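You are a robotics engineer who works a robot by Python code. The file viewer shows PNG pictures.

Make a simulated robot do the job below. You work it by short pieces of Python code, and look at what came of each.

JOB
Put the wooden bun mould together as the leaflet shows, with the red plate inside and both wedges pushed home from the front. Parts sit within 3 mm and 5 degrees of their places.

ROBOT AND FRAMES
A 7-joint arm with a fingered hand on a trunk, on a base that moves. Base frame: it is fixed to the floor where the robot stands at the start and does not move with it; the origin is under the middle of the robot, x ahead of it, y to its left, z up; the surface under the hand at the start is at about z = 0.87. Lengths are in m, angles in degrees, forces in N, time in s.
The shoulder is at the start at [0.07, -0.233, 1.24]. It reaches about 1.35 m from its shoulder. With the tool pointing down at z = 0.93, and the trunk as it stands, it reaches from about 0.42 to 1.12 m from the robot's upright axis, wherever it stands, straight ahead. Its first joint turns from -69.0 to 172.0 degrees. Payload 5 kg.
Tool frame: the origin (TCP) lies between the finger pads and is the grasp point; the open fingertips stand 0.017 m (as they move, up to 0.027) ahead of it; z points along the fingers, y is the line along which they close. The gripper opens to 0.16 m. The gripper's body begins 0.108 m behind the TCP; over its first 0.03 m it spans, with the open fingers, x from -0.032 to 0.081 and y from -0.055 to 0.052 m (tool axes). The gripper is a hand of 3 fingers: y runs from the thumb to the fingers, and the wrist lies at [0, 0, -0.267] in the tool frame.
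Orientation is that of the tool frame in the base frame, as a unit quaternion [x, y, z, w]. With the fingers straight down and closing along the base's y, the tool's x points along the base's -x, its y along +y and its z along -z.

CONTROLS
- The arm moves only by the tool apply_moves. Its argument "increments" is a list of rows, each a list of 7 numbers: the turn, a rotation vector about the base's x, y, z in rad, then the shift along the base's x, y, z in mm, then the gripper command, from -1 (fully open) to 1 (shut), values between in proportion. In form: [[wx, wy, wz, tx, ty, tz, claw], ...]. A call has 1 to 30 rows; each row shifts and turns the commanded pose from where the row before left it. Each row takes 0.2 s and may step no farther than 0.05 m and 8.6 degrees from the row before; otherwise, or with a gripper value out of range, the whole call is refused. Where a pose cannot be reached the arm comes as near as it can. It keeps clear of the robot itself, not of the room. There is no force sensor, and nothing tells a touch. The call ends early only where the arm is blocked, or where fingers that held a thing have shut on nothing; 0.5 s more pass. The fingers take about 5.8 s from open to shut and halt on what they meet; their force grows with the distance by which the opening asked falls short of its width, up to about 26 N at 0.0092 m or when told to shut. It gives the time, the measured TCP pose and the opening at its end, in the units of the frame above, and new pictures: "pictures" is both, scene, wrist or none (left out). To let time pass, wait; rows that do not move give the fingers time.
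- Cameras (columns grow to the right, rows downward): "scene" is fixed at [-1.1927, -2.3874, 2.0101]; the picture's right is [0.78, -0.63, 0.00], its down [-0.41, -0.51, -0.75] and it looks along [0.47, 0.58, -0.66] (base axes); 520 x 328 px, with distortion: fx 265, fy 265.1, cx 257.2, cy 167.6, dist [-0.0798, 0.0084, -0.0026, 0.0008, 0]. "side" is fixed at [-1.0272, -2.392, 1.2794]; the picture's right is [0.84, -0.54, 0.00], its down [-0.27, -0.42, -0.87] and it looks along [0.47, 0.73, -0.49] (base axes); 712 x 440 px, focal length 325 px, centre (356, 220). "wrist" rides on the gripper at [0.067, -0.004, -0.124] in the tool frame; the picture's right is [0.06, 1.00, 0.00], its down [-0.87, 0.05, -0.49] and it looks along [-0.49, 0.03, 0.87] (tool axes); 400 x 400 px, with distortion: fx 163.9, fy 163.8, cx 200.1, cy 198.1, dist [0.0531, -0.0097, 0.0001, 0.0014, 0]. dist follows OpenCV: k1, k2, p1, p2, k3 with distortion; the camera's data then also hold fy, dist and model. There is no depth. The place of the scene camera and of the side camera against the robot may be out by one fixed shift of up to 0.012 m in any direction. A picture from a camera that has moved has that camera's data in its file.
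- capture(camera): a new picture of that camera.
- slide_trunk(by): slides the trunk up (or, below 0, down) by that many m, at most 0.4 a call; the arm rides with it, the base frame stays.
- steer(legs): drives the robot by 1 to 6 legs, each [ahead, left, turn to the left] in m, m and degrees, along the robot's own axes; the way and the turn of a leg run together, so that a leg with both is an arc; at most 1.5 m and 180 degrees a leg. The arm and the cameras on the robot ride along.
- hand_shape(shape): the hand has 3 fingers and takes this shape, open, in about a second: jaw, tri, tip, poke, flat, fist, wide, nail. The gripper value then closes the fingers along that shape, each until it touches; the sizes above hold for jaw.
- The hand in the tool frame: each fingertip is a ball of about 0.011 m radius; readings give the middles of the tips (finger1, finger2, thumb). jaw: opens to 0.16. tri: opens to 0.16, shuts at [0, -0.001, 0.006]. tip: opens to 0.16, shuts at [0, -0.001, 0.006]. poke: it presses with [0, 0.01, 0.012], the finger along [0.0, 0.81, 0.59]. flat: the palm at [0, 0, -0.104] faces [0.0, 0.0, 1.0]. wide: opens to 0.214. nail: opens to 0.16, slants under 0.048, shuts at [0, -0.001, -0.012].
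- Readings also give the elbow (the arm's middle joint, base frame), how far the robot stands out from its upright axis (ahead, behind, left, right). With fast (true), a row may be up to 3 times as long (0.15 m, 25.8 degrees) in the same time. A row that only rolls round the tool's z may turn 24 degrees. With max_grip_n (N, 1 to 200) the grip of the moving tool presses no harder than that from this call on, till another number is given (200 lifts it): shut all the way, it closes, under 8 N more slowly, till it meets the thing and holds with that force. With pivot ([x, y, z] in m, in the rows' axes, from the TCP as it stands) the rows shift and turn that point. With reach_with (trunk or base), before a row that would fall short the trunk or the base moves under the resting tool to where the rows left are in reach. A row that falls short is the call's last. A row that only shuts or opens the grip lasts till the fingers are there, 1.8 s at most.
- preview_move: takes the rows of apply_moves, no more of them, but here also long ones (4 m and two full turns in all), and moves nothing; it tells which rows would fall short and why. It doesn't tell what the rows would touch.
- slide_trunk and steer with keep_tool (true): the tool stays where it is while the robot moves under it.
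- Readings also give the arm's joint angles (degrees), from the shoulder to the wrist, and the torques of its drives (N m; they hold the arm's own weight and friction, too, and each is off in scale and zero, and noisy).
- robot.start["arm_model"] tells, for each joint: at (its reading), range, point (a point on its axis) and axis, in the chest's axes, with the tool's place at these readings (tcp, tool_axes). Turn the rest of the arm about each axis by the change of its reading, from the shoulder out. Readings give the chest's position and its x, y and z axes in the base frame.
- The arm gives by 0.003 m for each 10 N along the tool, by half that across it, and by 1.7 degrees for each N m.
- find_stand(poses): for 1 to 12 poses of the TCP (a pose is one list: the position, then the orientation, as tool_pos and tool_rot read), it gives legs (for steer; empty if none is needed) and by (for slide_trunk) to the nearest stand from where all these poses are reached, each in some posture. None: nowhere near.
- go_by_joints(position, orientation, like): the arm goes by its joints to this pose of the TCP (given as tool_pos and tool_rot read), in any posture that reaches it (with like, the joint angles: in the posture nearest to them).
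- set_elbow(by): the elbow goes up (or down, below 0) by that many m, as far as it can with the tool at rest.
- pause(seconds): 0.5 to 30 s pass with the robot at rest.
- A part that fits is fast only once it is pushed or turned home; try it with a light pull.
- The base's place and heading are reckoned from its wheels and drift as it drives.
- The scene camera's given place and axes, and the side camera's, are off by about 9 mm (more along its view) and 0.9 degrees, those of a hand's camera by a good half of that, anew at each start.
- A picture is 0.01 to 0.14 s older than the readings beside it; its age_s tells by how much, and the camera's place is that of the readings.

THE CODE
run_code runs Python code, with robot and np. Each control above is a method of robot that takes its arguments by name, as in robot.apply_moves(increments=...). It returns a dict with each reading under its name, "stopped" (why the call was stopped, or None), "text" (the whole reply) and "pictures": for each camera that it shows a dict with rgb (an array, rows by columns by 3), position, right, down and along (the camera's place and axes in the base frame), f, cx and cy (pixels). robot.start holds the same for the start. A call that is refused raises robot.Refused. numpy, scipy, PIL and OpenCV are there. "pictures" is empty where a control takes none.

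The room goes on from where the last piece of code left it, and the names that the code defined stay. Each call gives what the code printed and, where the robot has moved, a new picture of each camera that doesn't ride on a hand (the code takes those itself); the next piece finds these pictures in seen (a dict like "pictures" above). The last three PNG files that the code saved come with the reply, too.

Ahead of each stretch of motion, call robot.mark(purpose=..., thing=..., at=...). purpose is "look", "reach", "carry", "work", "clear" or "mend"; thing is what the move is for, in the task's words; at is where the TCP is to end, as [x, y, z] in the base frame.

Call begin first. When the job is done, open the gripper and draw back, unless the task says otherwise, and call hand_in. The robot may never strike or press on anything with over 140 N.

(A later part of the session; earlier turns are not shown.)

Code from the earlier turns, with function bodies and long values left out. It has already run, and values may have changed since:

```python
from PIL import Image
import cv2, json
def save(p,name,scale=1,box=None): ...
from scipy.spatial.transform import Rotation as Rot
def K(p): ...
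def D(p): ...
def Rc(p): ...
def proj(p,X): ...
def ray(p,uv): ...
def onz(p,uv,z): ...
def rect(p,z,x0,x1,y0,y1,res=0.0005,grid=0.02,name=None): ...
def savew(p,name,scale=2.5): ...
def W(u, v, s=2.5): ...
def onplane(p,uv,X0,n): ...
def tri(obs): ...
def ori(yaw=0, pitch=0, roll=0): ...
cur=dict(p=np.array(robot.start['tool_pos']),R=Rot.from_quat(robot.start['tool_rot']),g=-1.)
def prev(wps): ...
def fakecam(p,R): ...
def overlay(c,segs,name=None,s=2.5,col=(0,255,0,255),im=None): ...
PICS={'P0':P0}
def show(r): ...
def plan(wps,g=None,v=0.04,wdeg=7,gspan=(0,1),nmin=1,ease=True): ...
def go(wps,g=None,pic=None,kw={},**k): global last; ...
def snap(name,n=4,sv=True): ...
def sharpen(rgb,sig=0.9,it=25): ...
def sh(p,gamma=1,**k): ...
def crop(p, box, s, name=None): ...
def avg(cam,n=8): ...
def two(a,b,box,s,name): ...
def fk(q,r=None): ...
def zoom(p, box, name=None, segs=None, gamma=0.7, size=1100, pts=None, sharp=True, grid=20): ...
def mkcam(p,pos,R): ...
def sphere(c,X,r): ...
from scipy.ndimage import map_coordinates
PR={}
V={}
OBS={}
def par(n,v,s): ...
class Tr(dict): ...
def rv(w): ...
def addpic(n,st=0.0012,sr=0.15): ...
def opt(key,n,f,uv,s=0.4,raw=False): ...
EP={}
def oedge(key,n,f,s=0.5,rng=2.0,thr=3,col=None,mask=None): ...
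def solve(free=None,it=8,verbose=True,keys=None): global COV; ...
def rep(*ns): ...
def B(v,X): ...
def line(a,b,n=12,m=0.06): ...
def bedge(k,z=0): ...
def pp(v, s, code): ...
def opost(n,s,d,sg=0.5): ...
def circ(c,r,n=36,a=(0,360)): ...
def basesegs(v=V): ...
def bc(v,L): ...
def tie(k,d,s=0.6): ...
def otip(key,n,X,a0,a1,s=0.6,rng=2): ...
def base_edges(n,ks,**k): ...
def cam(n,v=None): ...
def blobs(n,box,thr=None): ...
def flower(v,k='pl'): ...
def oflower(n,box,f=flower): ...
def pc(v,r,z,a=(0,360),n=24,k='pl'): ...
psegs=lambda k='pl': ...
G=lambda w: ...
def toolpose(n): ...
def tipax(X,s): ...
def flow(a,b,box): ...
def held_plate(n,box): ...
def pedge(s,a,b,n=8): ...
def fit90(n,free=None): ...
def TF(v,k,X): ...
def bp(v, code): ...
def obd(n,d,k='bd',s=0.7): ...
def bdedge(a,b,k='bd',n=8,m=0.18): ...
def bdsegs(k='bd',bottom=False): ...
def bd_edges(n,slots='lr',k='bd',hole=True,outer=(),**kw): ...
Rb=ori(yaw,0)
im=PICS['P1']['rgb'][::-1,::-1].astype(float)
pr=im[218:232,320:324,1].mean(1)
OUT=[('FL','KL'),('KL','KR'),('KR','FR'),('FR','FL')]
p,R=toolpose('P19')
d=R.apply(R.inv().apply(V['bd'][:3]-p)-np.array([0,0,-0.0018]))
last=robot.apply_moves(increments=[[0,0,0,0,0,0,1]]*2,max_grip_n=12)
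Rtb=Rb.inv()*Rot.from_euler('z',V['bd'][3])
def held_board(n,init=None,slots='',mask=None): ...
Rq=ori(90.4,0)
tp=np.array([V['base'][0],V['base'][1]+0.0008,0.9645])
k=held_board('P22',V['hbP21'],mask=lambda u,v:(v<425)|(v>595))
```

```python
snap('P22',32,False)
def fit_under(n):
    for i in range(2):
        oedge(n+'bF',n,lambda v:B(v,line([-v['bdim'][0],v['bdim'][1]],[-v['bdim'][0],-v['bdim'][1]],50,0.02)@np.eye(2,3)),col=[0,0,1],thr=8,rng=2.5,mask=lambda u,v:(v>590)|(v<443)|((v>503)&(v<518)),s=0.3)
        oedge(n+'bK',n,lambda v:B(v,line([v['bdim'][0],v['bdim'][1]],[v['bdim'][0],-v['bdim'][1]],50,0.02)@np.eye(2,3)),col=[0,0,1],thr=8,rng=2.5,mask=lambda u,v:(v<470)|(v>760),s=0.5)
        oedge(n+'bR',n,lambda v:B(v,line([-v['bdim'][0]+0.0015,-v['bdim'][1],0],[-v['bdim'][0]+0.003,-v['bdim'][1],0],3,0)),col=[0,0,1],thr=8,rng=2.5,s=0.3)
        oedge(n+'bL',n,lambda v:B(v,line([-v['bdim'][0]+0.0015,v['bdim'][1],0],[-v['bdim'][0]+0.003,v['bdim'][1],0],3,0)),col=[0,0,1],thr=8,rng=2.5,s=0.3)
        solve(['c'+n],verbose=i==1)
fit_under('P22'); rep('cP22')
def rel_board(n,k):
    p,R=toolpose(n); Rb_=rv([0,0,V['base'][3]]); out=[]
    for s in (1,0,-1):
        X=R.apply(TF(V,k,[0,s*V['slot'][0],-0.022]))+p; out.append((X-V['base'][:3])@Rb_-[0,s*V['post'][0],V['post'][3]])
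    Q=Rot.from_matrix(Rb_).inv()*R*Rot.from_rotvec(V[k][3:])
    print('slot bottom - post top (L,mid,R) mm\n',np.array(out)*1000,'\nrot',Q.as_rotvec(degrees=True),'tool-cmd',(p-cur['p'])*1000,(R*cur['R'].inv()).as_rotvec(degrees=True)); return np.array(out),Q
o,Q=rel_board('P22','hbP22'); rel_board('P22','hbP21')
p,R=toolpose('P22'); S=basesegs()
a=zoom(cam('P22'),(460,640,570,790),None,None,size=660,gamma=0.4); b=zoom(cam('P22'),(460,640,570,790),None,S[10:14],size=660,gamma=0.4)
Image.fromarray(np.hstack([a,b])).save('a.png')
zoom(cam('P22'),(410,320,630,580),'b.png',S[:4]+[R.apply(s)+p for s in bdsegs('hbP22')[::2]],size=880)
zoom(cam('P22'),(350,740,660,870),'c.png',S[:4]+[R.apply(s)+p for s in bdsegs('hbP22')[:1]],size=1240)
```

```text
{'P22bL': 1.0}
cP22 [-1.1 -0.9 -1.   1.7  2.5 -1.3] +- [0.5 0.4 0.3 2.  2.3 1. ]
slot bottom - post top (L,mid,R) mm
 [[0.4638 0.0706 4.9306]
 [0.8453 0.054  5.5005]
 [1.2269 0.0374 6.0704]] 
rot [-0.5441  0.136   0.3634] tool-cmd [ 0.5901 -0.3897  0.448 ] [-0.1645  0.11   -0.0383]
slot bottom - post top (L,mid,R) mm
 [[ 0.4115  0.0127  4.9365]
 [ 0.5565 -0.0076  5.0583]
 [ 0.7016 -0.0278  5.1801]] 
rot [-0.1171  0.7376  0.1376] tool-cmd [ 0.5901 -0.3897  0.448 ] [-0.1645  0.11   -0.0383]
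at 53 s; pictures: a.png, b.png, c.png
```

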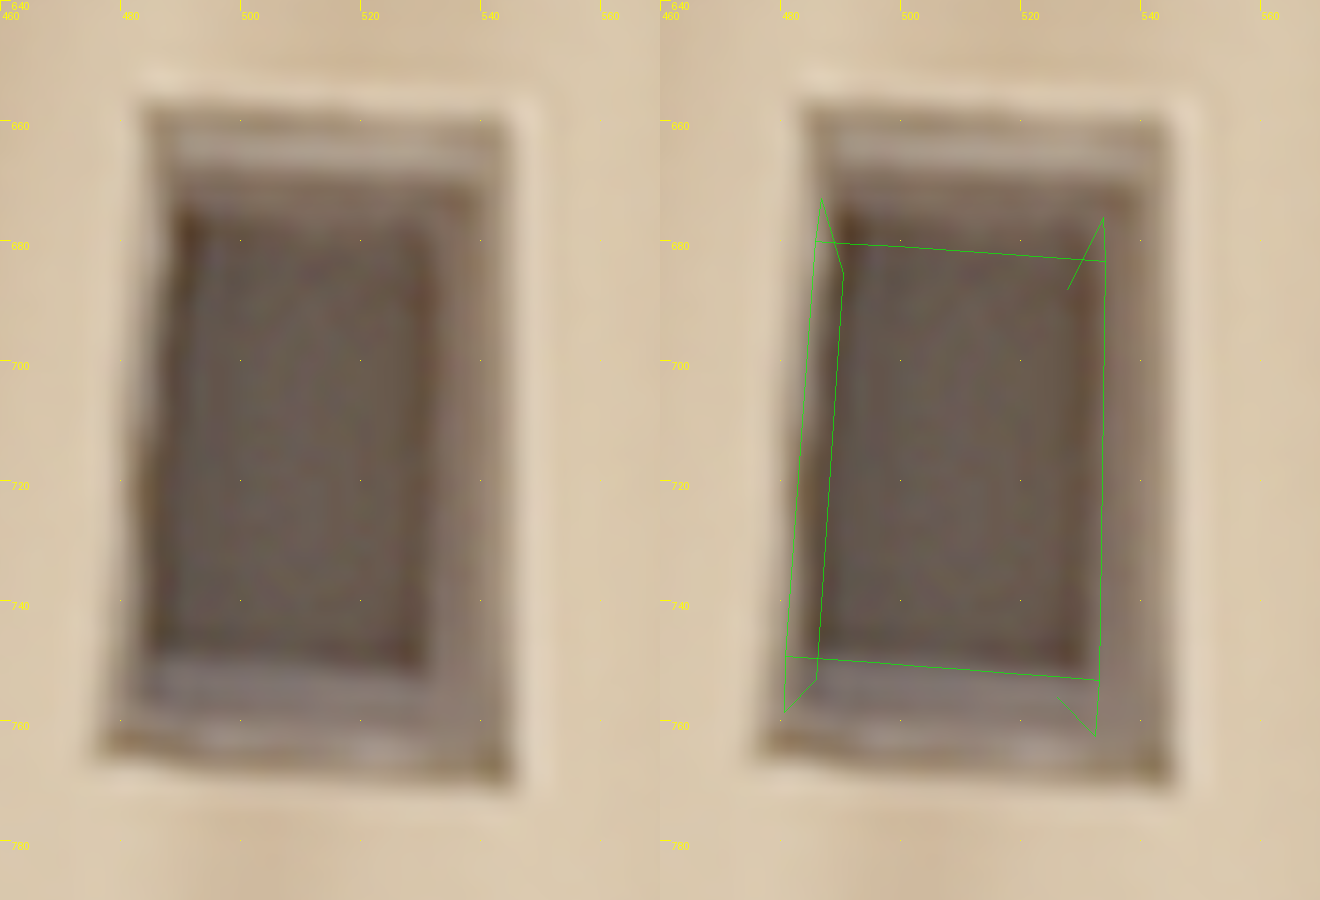

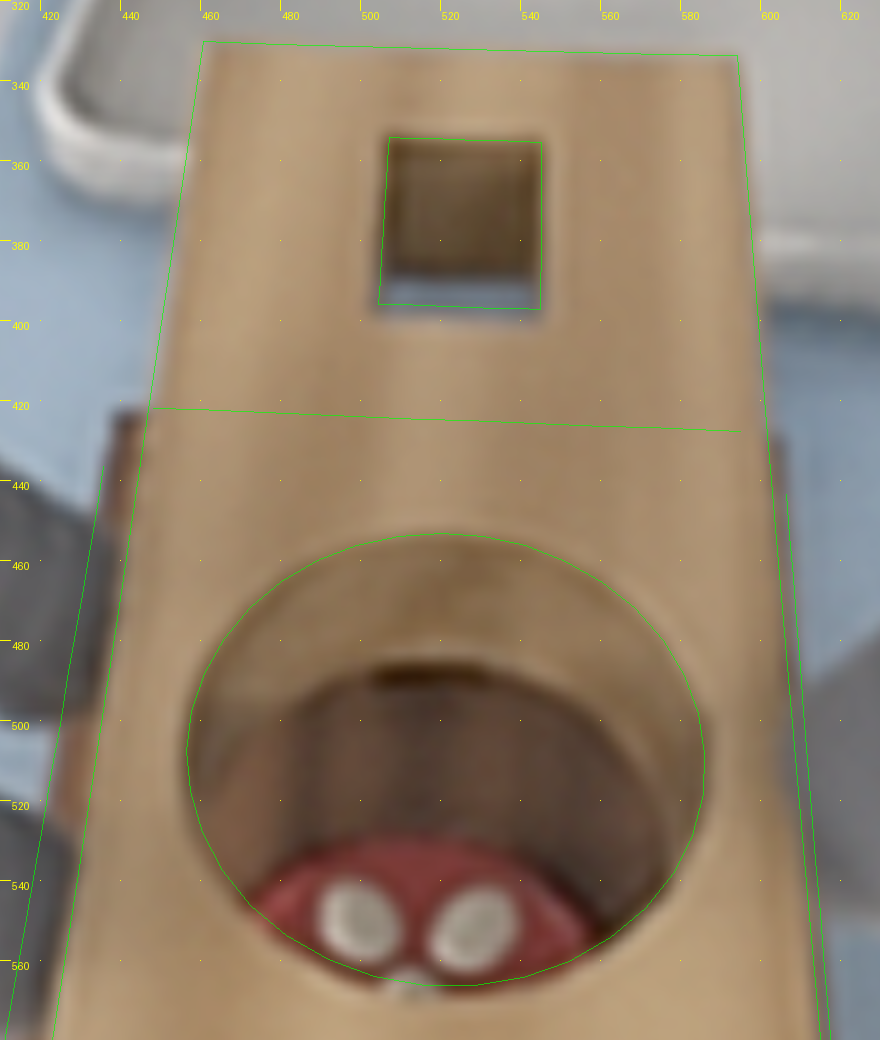

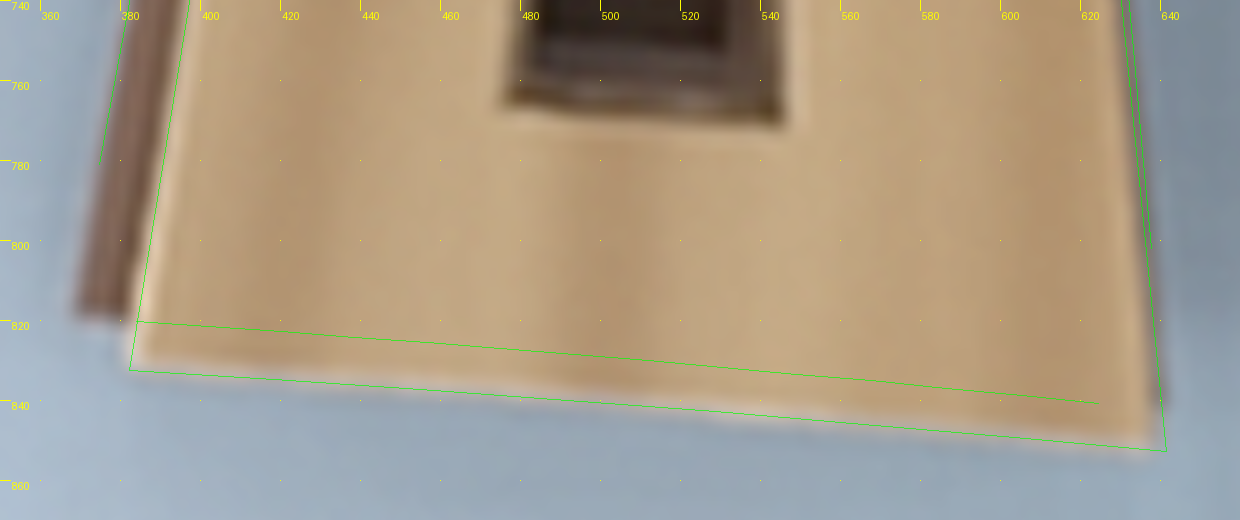

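```python
for k in list(OBS):
    if ('bdr' in k or 'bdl' in k) : OBS.pop(k)
obd('P22@',dict(rFL=(483,656),rKL=(546,659.5),rKR=(546.5,772),rFR=(475,766),lFL=(506,353),lKL=(546,355),lKR=(546,400),lFR=(502.5,399)),'hbP22',0.25)
solve(['slot','hbP22']); rep('slot')
Rq=ori(90.2,0)
go([(cur['p']+[-0.0007,0,-0.004],Rq)],v=0.002); snap('P23',24,False); addpic('P23')
PR['cP23']=(V['cP22'].copy(),PR['cP23'][1]); V['cP23']=V['cP22'].copy()
fit_under('P23'); k=held_board('P23',V['hbP22'],slots='l',mask=lambda u,v:(v<418)|((v>595)&(u<600)))
o,Q=rel_board('P23',k); rel_board('P23','hbP22')
def slotview(n,name='a.png'):
    S=basesegs(); a=zoom(cam(n),(460,640,570,790),None,None,size=660,gamma=0.4); b=zoom(cam(n),(460,640,570,790),None,S[10:14],size=660,gamma=0.4)
    Image.fromarray(np.hstack([a,b])).save(name)
slotview('P23')
```

```text
{'P4bd': 1.7, 'P21@hbP21h': 1.0, 'P22@hbP22h': 1.0, 'P22@hbP22oKLKR': 1.0}
slot [60.   8.5 12.5 21.6] +- [0.1 0.1 0.1 0. ]
t 54.0 pos [0.5516, -0.2416, 0.9615] err mm [-0.5  0.1  1. ] rot err [-0.24 -0.08 -0.36] w 0.0537 stopped None
  tips [[0.0146, 0.0379, 0.0061], [-0.0151, 0.0382, 0.006], [0.0003, -0.0381, 0.0052]] elbow [0.2846, -0.5532, 1.4546] q [120.1, 37.9, -123.9, 107.9, -69.5, 17.4, -23.8] tq [48.54, -9.87, 17.97, -6.59, -0.01, 0.08, 0.16]
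{}
{}
hbP23 [ 0.2757 -0.114  -0.9011] [ 0.1059  0.1084 -0.33  ]
slot bottom - post top (L,mid,R) mm
 [[ 0.2817 -0.132   1.3812]
 [ 0.0458 -0.043   1.6076]
 [-0.1902  0.0461  1.834 ]] 
rot [-0.2164 -0.0193 -0.2255] tool-cmd [ 0.6237 -0.4853  1.011 ] [-0.1082  0.0854 -0.3534]
slot bottom - post top (L,mid,R) mm
 [[ 0.4113 -0.126   1.4124]
 [ 0.1494 -0.0353  1.8978]
 [-0.1125  0.0554  2.3831]] 
rot [-0.4647 -0.3629 -0.2488] tool-cmd [ 0.6237 -0.4853  1.011 ] [-0.1082  0.0854 -0.3534]
at 54 s; pictures: scene, side, a.png
```

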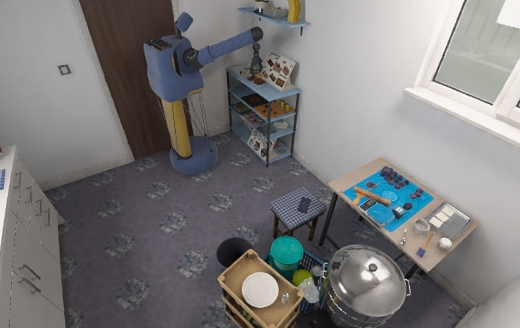

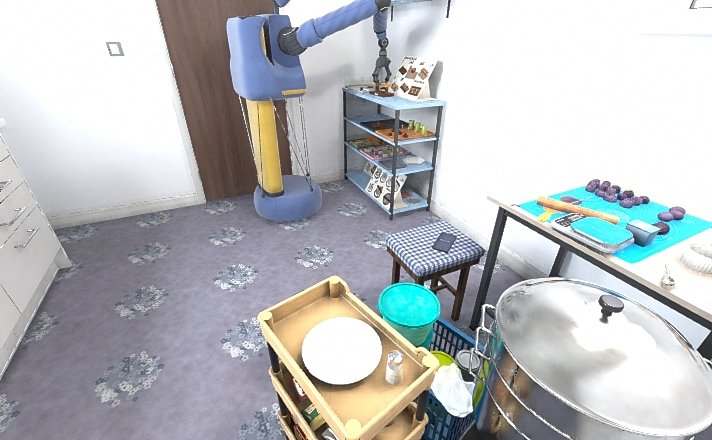

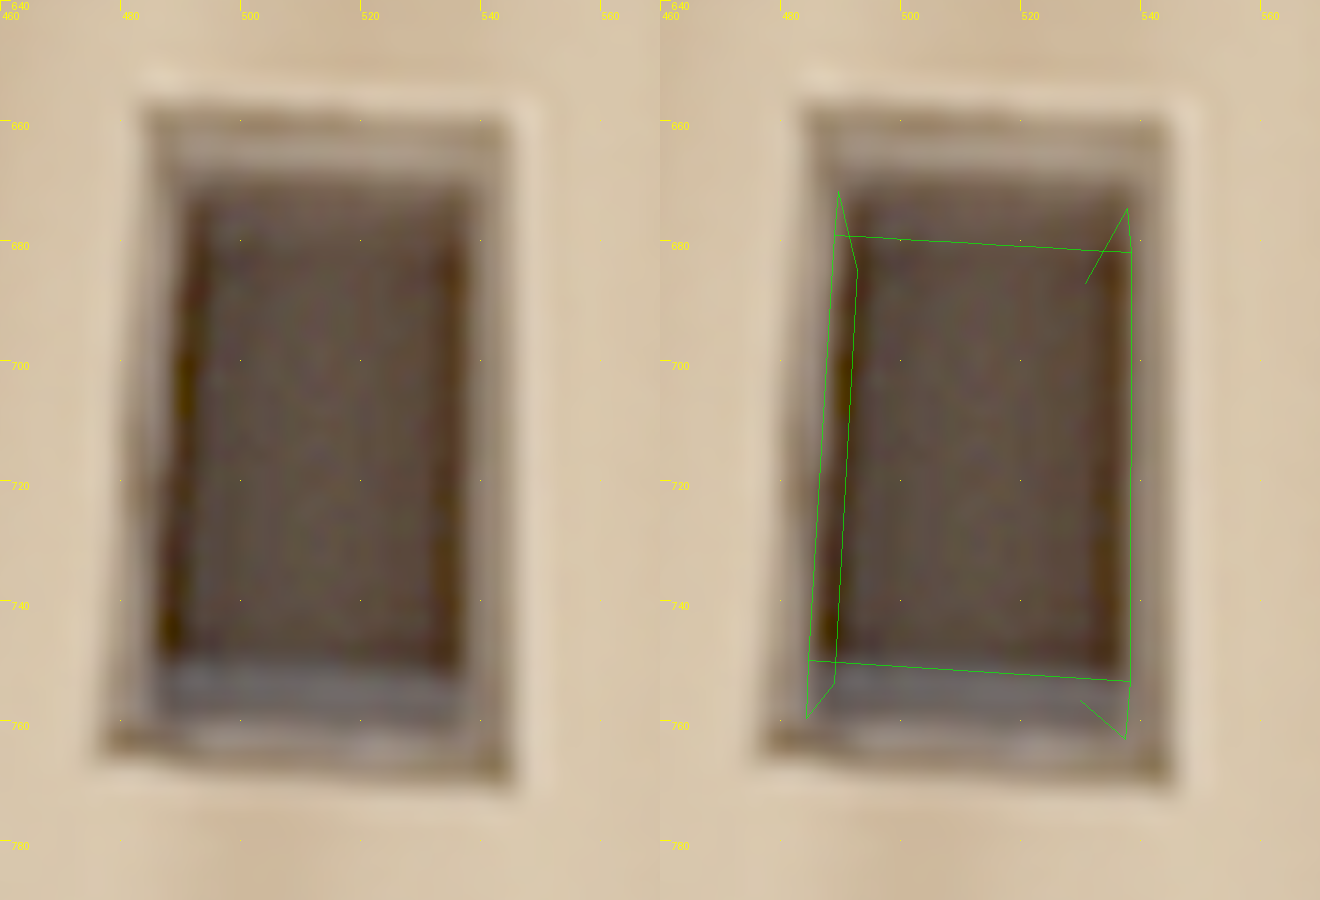

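```python
Rq=ori(90.3,0)
go([(cur['p']+[-0.0001,0,-0.0052],Rq)],v=0.002); snap('P24',12,False); addpic('P24')
def after(n,m):
    PR['c'+n]=(V['c'+m].copy(),PR['c'+n][1]); V['c'+n]=V['c'+m].copy()
    fit_under(n); k=held_board(n,V['hb'+m],slots='',mask=lambda u,v:(v<385)|((v>595)))
    return rel_board(n,k)
o,Q=after('P24','P23'); print(flow('P23','P24',(490,340,565,388)),flow('P23','P24',(460,775,570,825))); slotview('P24')
```

```text
t 55.1 pos [0.5505, -0.2421, 0.9576] err mm [-1.5 -0.4  2.3] rot err [-0.24 -0.08 -0.46] w 0.0537 stopped None
  tips [[0.0151, 0.0367, 0.006], [-0.0151, 0.0366, 0.006], [0.0003, -0.0381, 0.0052]] elbow [0.2863, -0.5515, 1.4516] q [119.7, 37.9, -124.0, 107.9, -69.3, 17.0, -23.7] tq [46.11, -10.16, 17.69, -4.72, 0.46, 0.5, 0.24]
{}
{}
hbP24 [ 0.3489 -0.2467 -1.4324] [-0.0611 -0.0432 -0.3942]
slot bottom - post top (L,mid,R) mm
 [[ 0.294   0.0612 -2.4762]
 [ 0.0888  0.1498 -2.3806]
 [-0.1164  0.2384 -2.2851]] 
rot [-0.091   0.155  -0.1962] tool-cmd [ 0.6994 -0.2681  1.6914] [-0.1353  0.0929 -0.488 ]
(array([-0.12, -1.49]), 0.999) (array([0.48, 1.35]), 0.999)
at 55 s; pictures: scene, side, a.png
```

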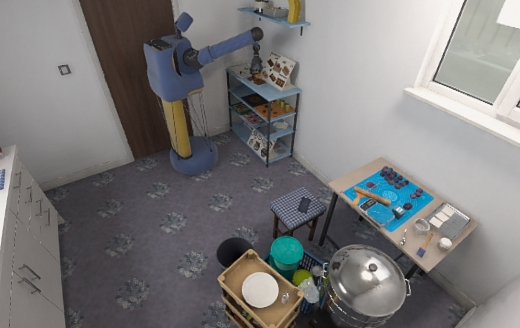

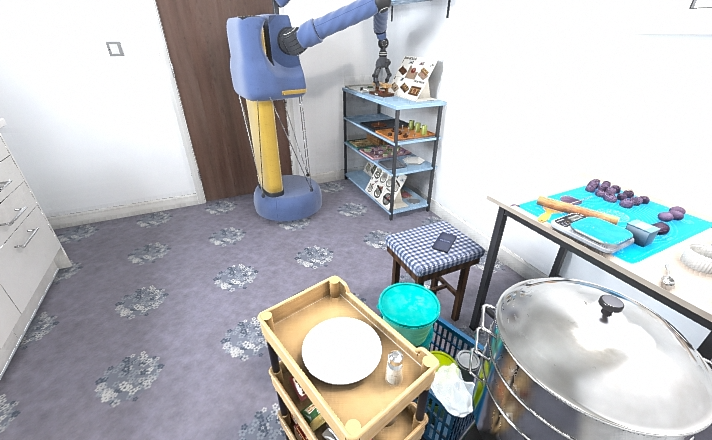

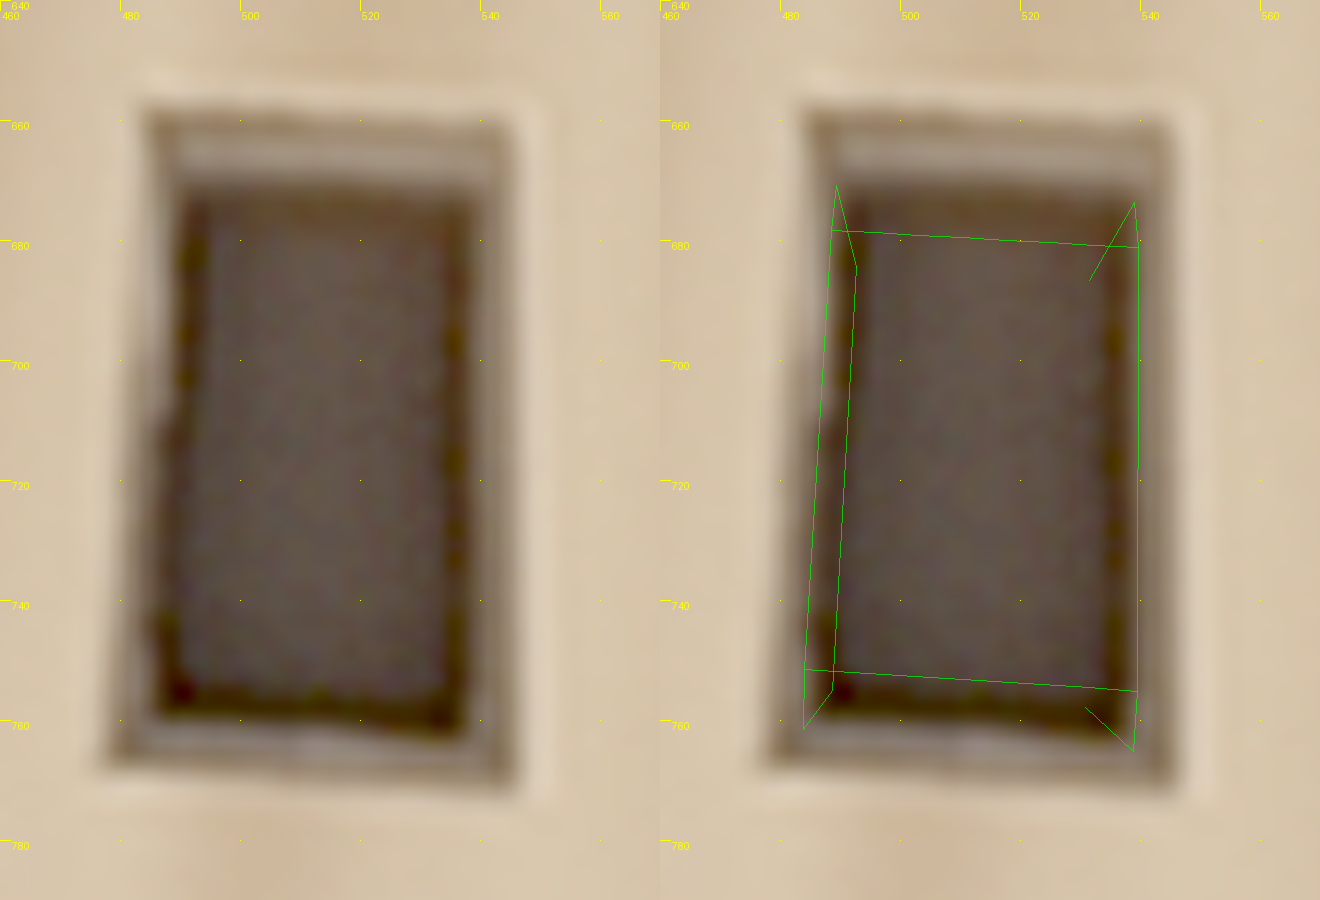

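```python
go([(cur['p']+[0,0,-0.003],Rq)],v=0.002); snap('P25',12,False); addpic('P25')
o,Q=after('P25','P24'); print(flow('P24','P25',(490,340,565,388)),flow('P24','P25',(460,775,570,825))); slotview('P25')
```

```text
t 55.7 pos [0.5517, -0.2412, 0.9539] err mm [-0.3  0.5  1.6] rot err [-0.24 -0.08 -0.3 ] w 0.0537 stopped None
  tips [[0.0151, 0.0367, 0.006], [-0.0151, 0.0366, 0.006], [0.0003, -0.0381, 0.0052]] elbow [0.2876, -0.5519, 1.4488] q [119.4, 37.9, -124.0, 108.0, -69.2, 16.7, -23.7] tq [48.82, -9.89, 17.82, -5.69, 0.19, 0.17, 0.21]
{}
{}
hbP25 [ 0.3054 -0.164  -1.0928] [ 0.1983  0.2686 -0.2924]
slot bottom - post top (L,mid,R) mm
 [[ 0.1227  0.0195 -6.7208]
 [-0.1447  0.11   -6.263 ]
 [-0.412   0.2005 -5.8052]] 
rot [-0.4378 -0.1055 -0.2551] tool-cmd [ 0.4486 -0.2203  1.1479] [-0.1692  0.0905 -0.4457]
(array([0.14, 1.48]), 0.998) (array([-0.06, -0.15]), 0.999)
at 56 s; pictures: scene, side, a.png
```

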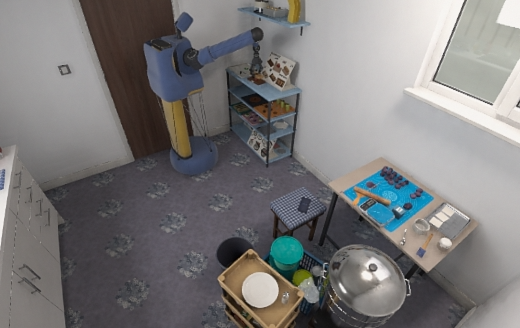

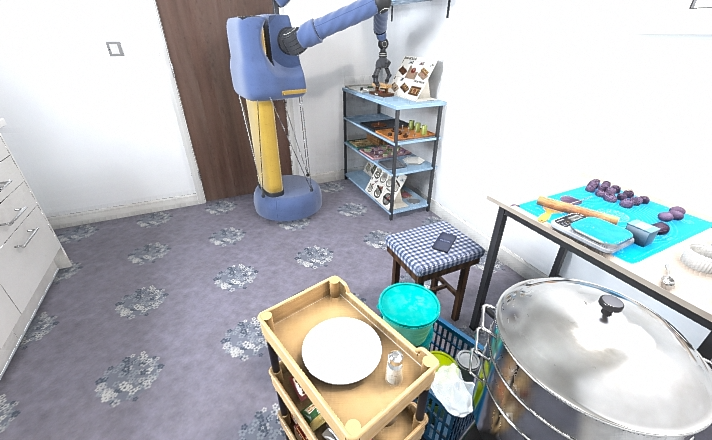

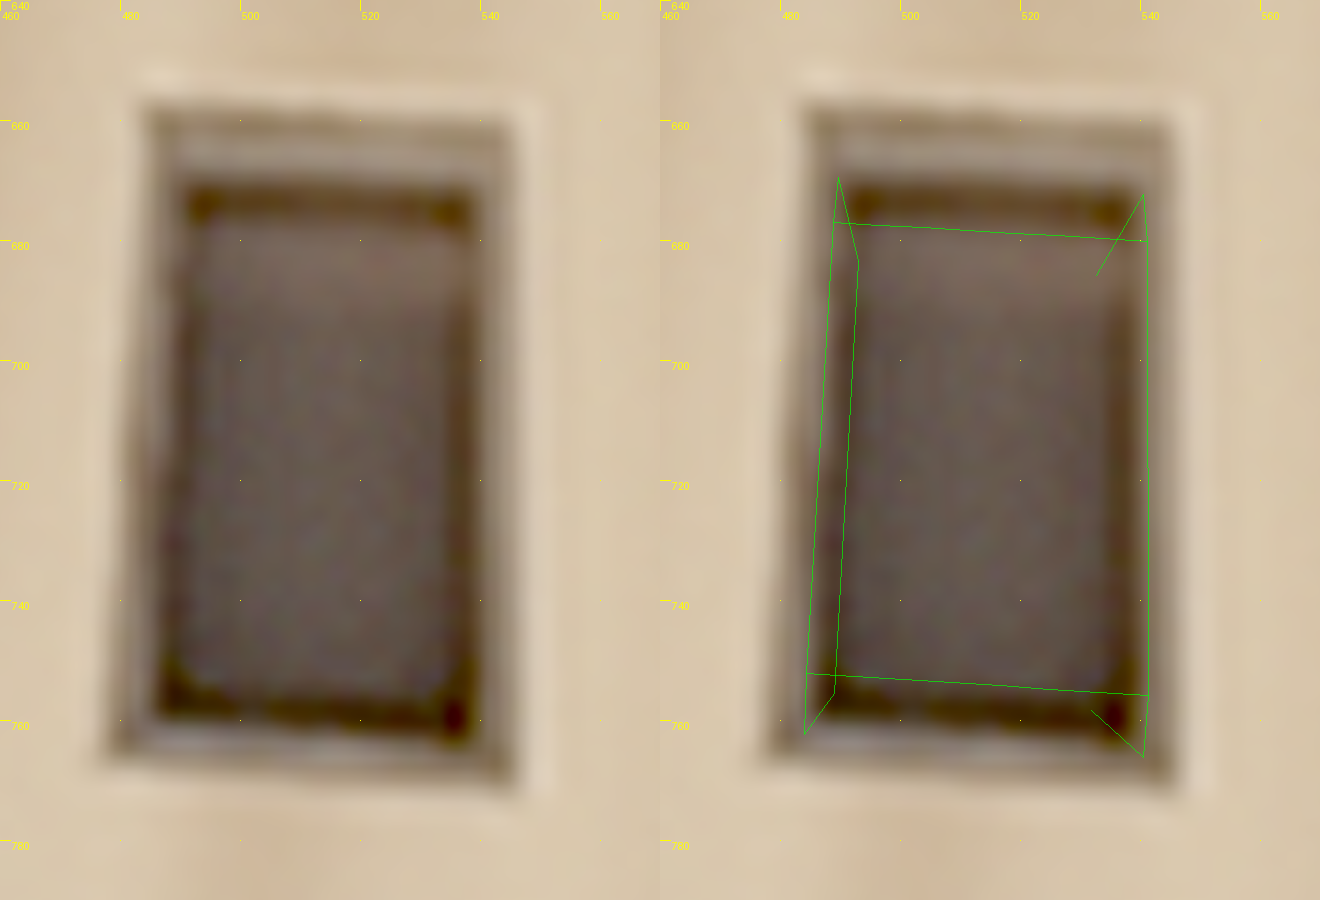

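```python
Rq=ori(90.5,0)
go([(cur['p']+[0,0,-0.0325],Rq)],v=0.005); snap('P26',12); addpic('P26')
def fit_over(n,m):
    PR['c'+n]=(V['c'+m].copy(),PR['c'+n][1]); V['c'+n]=V['c'+m].copy()
    for i in range(2):
        base_edges(n,'FK',mask=lambda u,v:(v>590)|(v<395),rng=2.5); base_edges(n,'L',mask=lambda u,v:(u<448)|(u>608)); base_edges(n,'R',mask=lambda u,v:(u<375)|(u>645))
        solve(['c'+n],verbose=i==1)
    k=held_board(n,V['hb'+m],slots='',mask=lambda u,v:((v<385)&((u<495)|(u>555)))|(v>595))
    return rel_board(n,k)
o,Q=fit_over('P26','P25'); print(flow('P25','P26',(460,785,570,825)))
```

```text
t 57.6 pos [0.5502, -0.2408, 0.9219] err mm [-1.8  0.9  2.1] rot err [-0.16 -0.   -0.18] w 0.0537 stopped None
  tips [[0.0151, 0.0367, 0.006], [-0.0151, 0.0366, 0.006], [0.0003, -0.0381, 0.0052]] elbow [0.2931, -0.552, 1.4358] q [117.4, 37.6, -125.2, 107.9, -67.1, 14.6, -23.9] tq [49.09, -9.5, 17.91, -5.63, 0.09, 0.12, 0.18]
{}
{}
hbP26 [ 0.411  -0.2734 -1.3585] [-0.5705 -0.0763 -0.1992]
slot bottom - post top (L,mid,R) mm
 [[ -0.9224   0.0435 -39.0387]
 [ -0.7138   0.1321 -38.9574]
 [ -0.5053   0.2207 -38.8762]] 
rot [-0.0786  0.5554  0.199 ] tool-cmd [ 0.0225 -0.2349  0.6868] [-0.1542 -0.0165 -0.0972]
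(array([ 0.23, 13.31]), 0.939)
at 58 s; pictures: scene, side, P26.png
```

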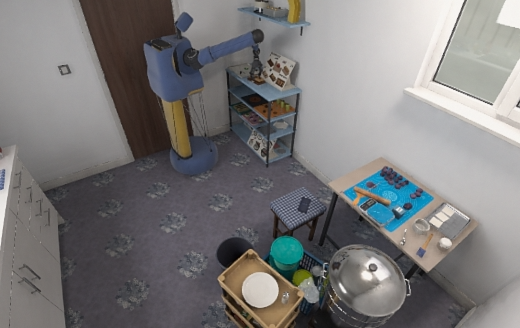

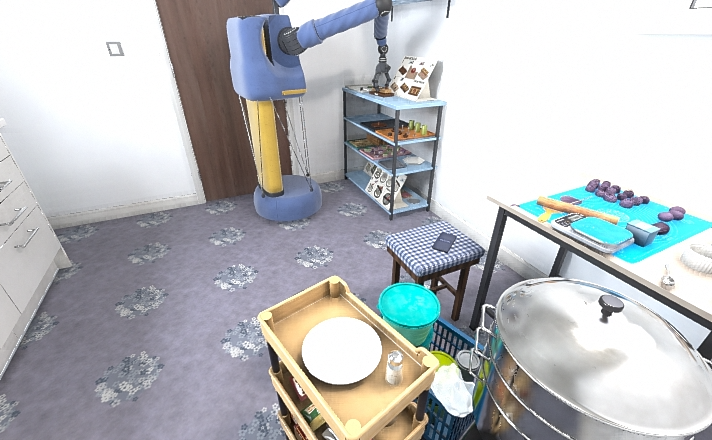

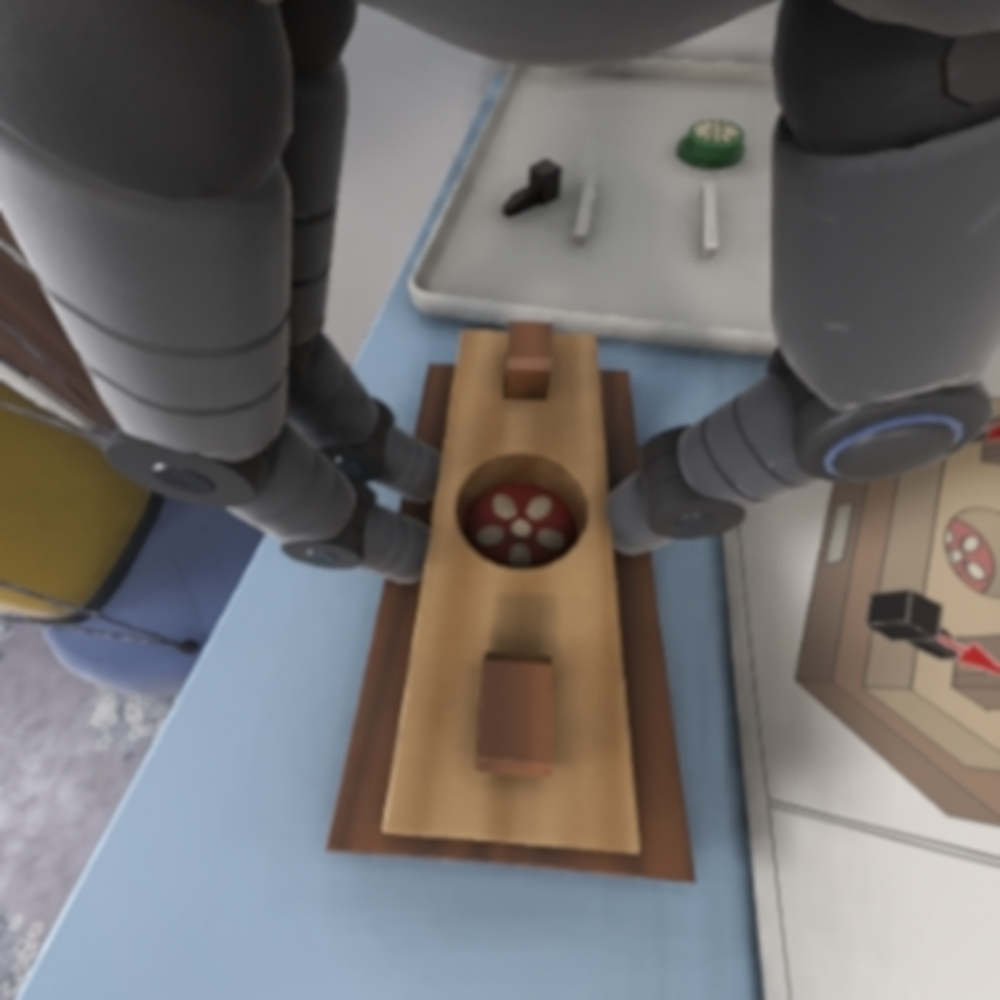

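```python
go([(cur['p']+[0.0003,0,-0.0076],Rq)],v=0.002); snap('P27',12); addpic('P27')
o,Q=fit_over('P27','P26')
```

```text
t 58.7 pos [0.553, -0.2423, 0.9151] err mm [ 0.7 -0.6  2.9] rot err [-0.08 -0.08 -0.18] w 0.0538 stopped None
  tips [[0.0151, 0.0367, 0.006], [-0.0151, 0.0366, 0.006], [0.0003, -0.0381, 0.0052]] elbow [0.2977, -0.5501, 1.431] q [116.9, 37.6, -125.2, 107.7, -66.8, 14.2, -23.9] tq [44.89, -9.48, 16.13, -4.01, 0.22, 0.57, 0.19]
{}
{}
hbP27 [ 0.5427 -0.1986 -1.717 ] [ 0.0354 -0.3195 -0.2362]
slot bottom - post top (L,mid,R) mm
 [[  0.0851   0.1901 -43.3666]
 [  0.3315   0.2793 -43.6186]
 [  0.5779   0.3685 -43.8707]] 
rot [ 0.2412 -0.1476  0.2352] tool-cmd [ 0.5749 -0.0728  3.268 ] [-0.0773 -0.1132 -0.0991]
at 59 s; pictures: scene, side, P27.png
```

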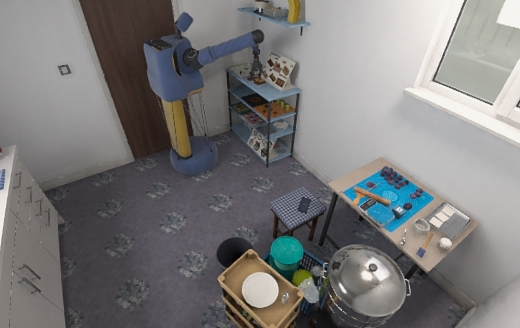

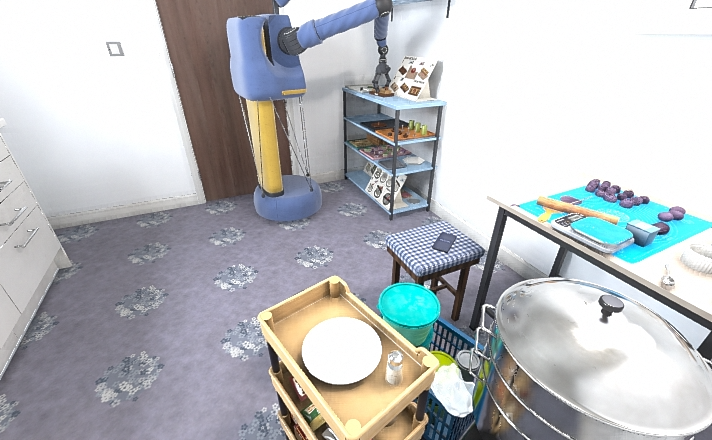

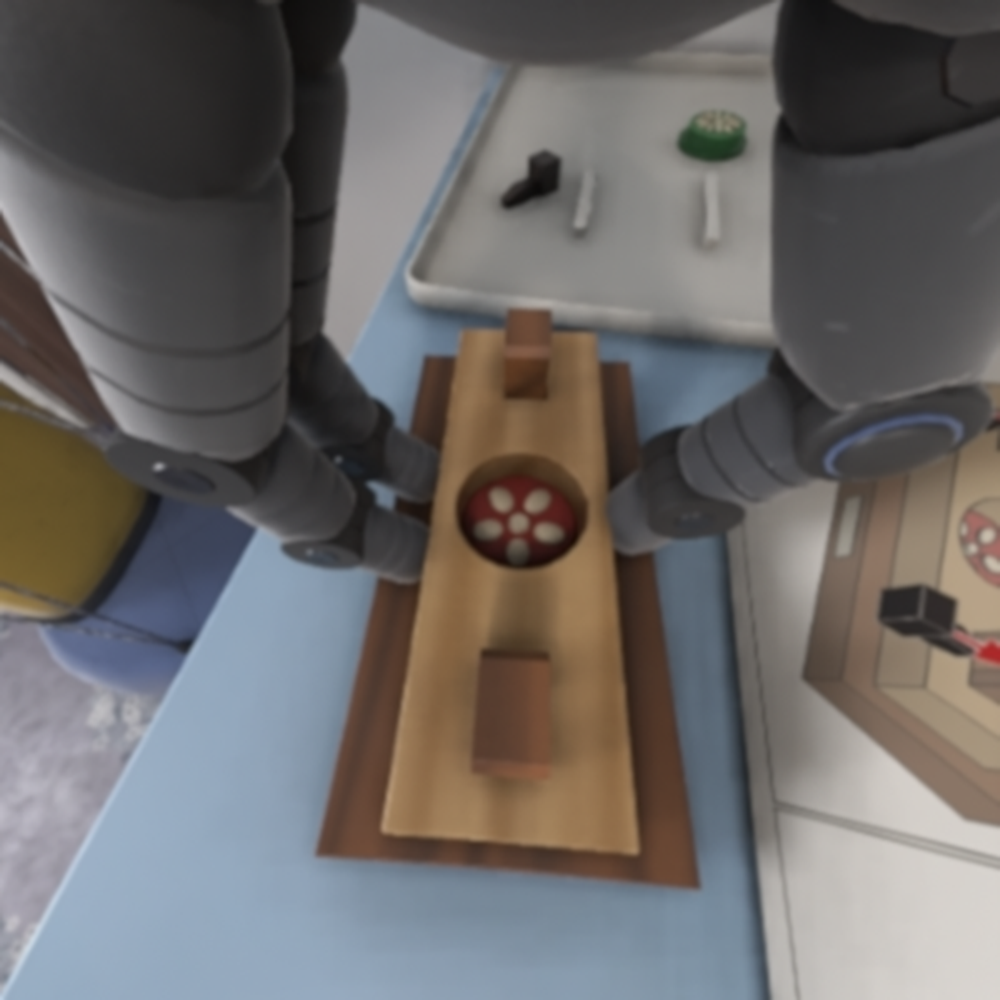

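```python
par('wd',[0.016,0.008,0.020,0.0047,0.009,0.018,0.029,0.0035,0.005],[.003,.002,.003,.002,.002,.004,.004,.002,.002])
def wverts(v):
    hl,hw,hh,sw,s_h,s1,sl,tw,th=v['wd']; r=lambda x,w,h:[[x,w,0],[x,w,h],[x,-w,h],[x,-w,0]]
    return np.array(r(-hl,hw,hh)+r(0,hw,hh)+r(0,sw,s_h)+r(s1,sw,s_h)+r(sl,tw,th))
WE=[(4*i+j,4*i+(j+1)%4) for i in (0,1,3,4) for j in range(4)]+[(4*i+j,4*i+4+j) for i in (0,2,3) for j in range(4)]
def wsegs(k): X=TF(V,k,wverts(V)); return [[X[a],X[b]] for a,b in WE]
def owedge(n,k,rng=2.,s=0.5,thr=10,bright=75,mask=None,dark=95):
    c=cam(n); uv=proj(c,TF(V,k,wverts(V))); H=[cv2.convexHull(uv[:8].astype(np.float32)),cv2.convexHull(uv[8:].astype(np.float32))]
    out=lambda q:all(cv2.pointPolygonTest(h,(float(q[0]),float(q[1])),False)<0 for h in H)
    im=c['rgb'].astype(float)[...,:2].mean(2); o=np.arange(-rng,rng+.01,0.1); A=[];M=[];N=[]
    for a,b in WE:
        L=np.linalg.norm(uv[b]-uv[a])
        if L<1.8: continue
        t=(uv[b]-uv[a])/L; m=max(1,int((L-2)/1.3)+1)
        for u in (np.linspace(1.2/L,1-1.2/L,m) if m>1 else [0.5]):
            q=uv[a]+(uv[b]-uv[a])*u
            for sg in (1,-1):
                nn=sg*np.array([-t[1],t[0]])
                if out(q+nn*0.05) and out(q+nn*1.5+t*0.8) and out(q+nn*1.5-t*0.8) and (q>4).all() and (q<395).all():
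                    if mask is not None and not mask(*((399-q+0.5)*2.5-0.5)): continue
                    f=lambda d:map_coordinates(im,[q[1]+nn[1]*d,q[0]+nn[0]*d],order=1,mode='nearest')
                    g=f(o+0.5)-f(o-0.5)+f(o+1)-f(o-1); i=g.argmax()
                    if 0<i<len(o)-1 and g[i]>2*thr:
                        lo,hi=f(np.array([o[i]-1.8,o[i]+1.8]))
                        if hi>bright and lo<dark:
                            oo=np.arange(o[i]-1.8,o[i]+1.8,0.05); e=oo[np.abs(f(oo)-(lo+hi)/2).argmin()]
                            w=np.zeros(20); w[a]=1-u; w[b]=u; A.append(w); M.append(q+nn*e); N.append(nn)
    key=n+k
    if not A: OBS.pop(key,None); EP[key]=(n,np.zeros((0,2))); return
    A,M,N=map(np.array,(A,M,N)); EP[key]=(n,M)
    OBS[key]=lambda v:((proj(cam(n,v),TF(v,k,A@wverts(v)))-M)*N).sum(1)/s
t=onz(cam('P4'),[W(363,688)],0.876)[0]; h=onz(cam('P4'),[W(319,628)],0.895)[0]; a=np.arctan2(*(t-h)[1::-1]); print(t,h,np.degrees(a))
par('w1',[h[0]+0.008*np.cos(a),h[1]+0.008*np.sin(a),0.875,a],[.01,.01,.001,.2])
t=onz(cam('P4'),[W(427,412)],0.878)[0]; h=onz(cam('P4'),[W(469,388)],0.895)[0]; a=np.arctan2(*(t-h)[1::-1]); print(t,h,np.degrees(a))
par('w2',[h[0]+0.008*np.cos(a),h[1]+0.008*np.sin(a),0.875,a],[.01,.01,.001,.3])
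OBS['wz']=lambda v:np.array([v['w1'][2]-v['w2'][2]])/0.0003
for i in range(4):
    for n in ('P3','P4','P5','P6','P10','P15','P18','P22','P26','P27'): owedge(n,'w1',rng=2.5 if i<2 else 1.5,bright=100)
    for n in ('P3','P4','P5','P9','P22'): owedge(n,'w2',rng=2.5 if i<2 else 1.5,bright=100)
    solve(['w1','w2']+(['wd'] if i else []),verbose=i==3)
rep('w1','w2','wd'); print(np.degrees([V['w1'][3],V['w2'][3]]))
def wview(L,name,half=45,size=360,cols=4,gamma=0.55):
    ims=[]
    for n,k in L:
        c=cam(n); u,v=((399-proj(c,TF(V,k,[0.006,0,0.008]))+0.5)*2.5-0.5).astype(int)
        ims.append(np.array(zoom(c,(u-half,v-half,u+half,v+half),None,wsegs(k),size=size,gamma=gamma,pts=EP.get(n+k,(0,None))[1]).resize((size,size))))
    while len(ims)%cols: ims.append(ims[0]*0)
    Image.fromarray(np.vstack([np.hstack(ims[i:i+cols]) for i in range(0,len(ims),cols)])).save(name)
wview([(n,'w1') for n in ('P4','P5','P10','P18','P22','P27')]+[(n,'w2') for n in ('P4','P9')],'a.png')
for n,nm in (('P4','b.png'),('P18','c.png')):
    rect(sh(cam(n),it=15),0.8755,0.47,0.80,-0.13,0.15,0.0003,name=nm)
```

```text
[0.5304 0.0227 0.876 ] [0.5562 0.0471 0.895 ] -136.70105705195772
[0.7297 0.0177 0.878 ] [ 0.7401 -0.0157  0.895 ] 107.28619676610175
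{'wz': 1.0, 'P5w1': 1.4, 'P22w2': 1.1}
w1 [  551.6    42.5   875.9 -2384.1] +- [0.2 0.4 0.2 8. ]
w2 [ 735.9   -9.6  875.6 1813.6] +- [ 0.4  0.4  0.3 13.3]
wd [16.2  8.3 18.8  5.1  9.1 16.8 28.6  3.5  4.6] +- [0.3 0.1 0.3 0.2 0.4 0.8 0.4 0.3 0.5]
[-136.6011  103.9088]
at 59 s; pictures: a.png, b.png, c.png
```

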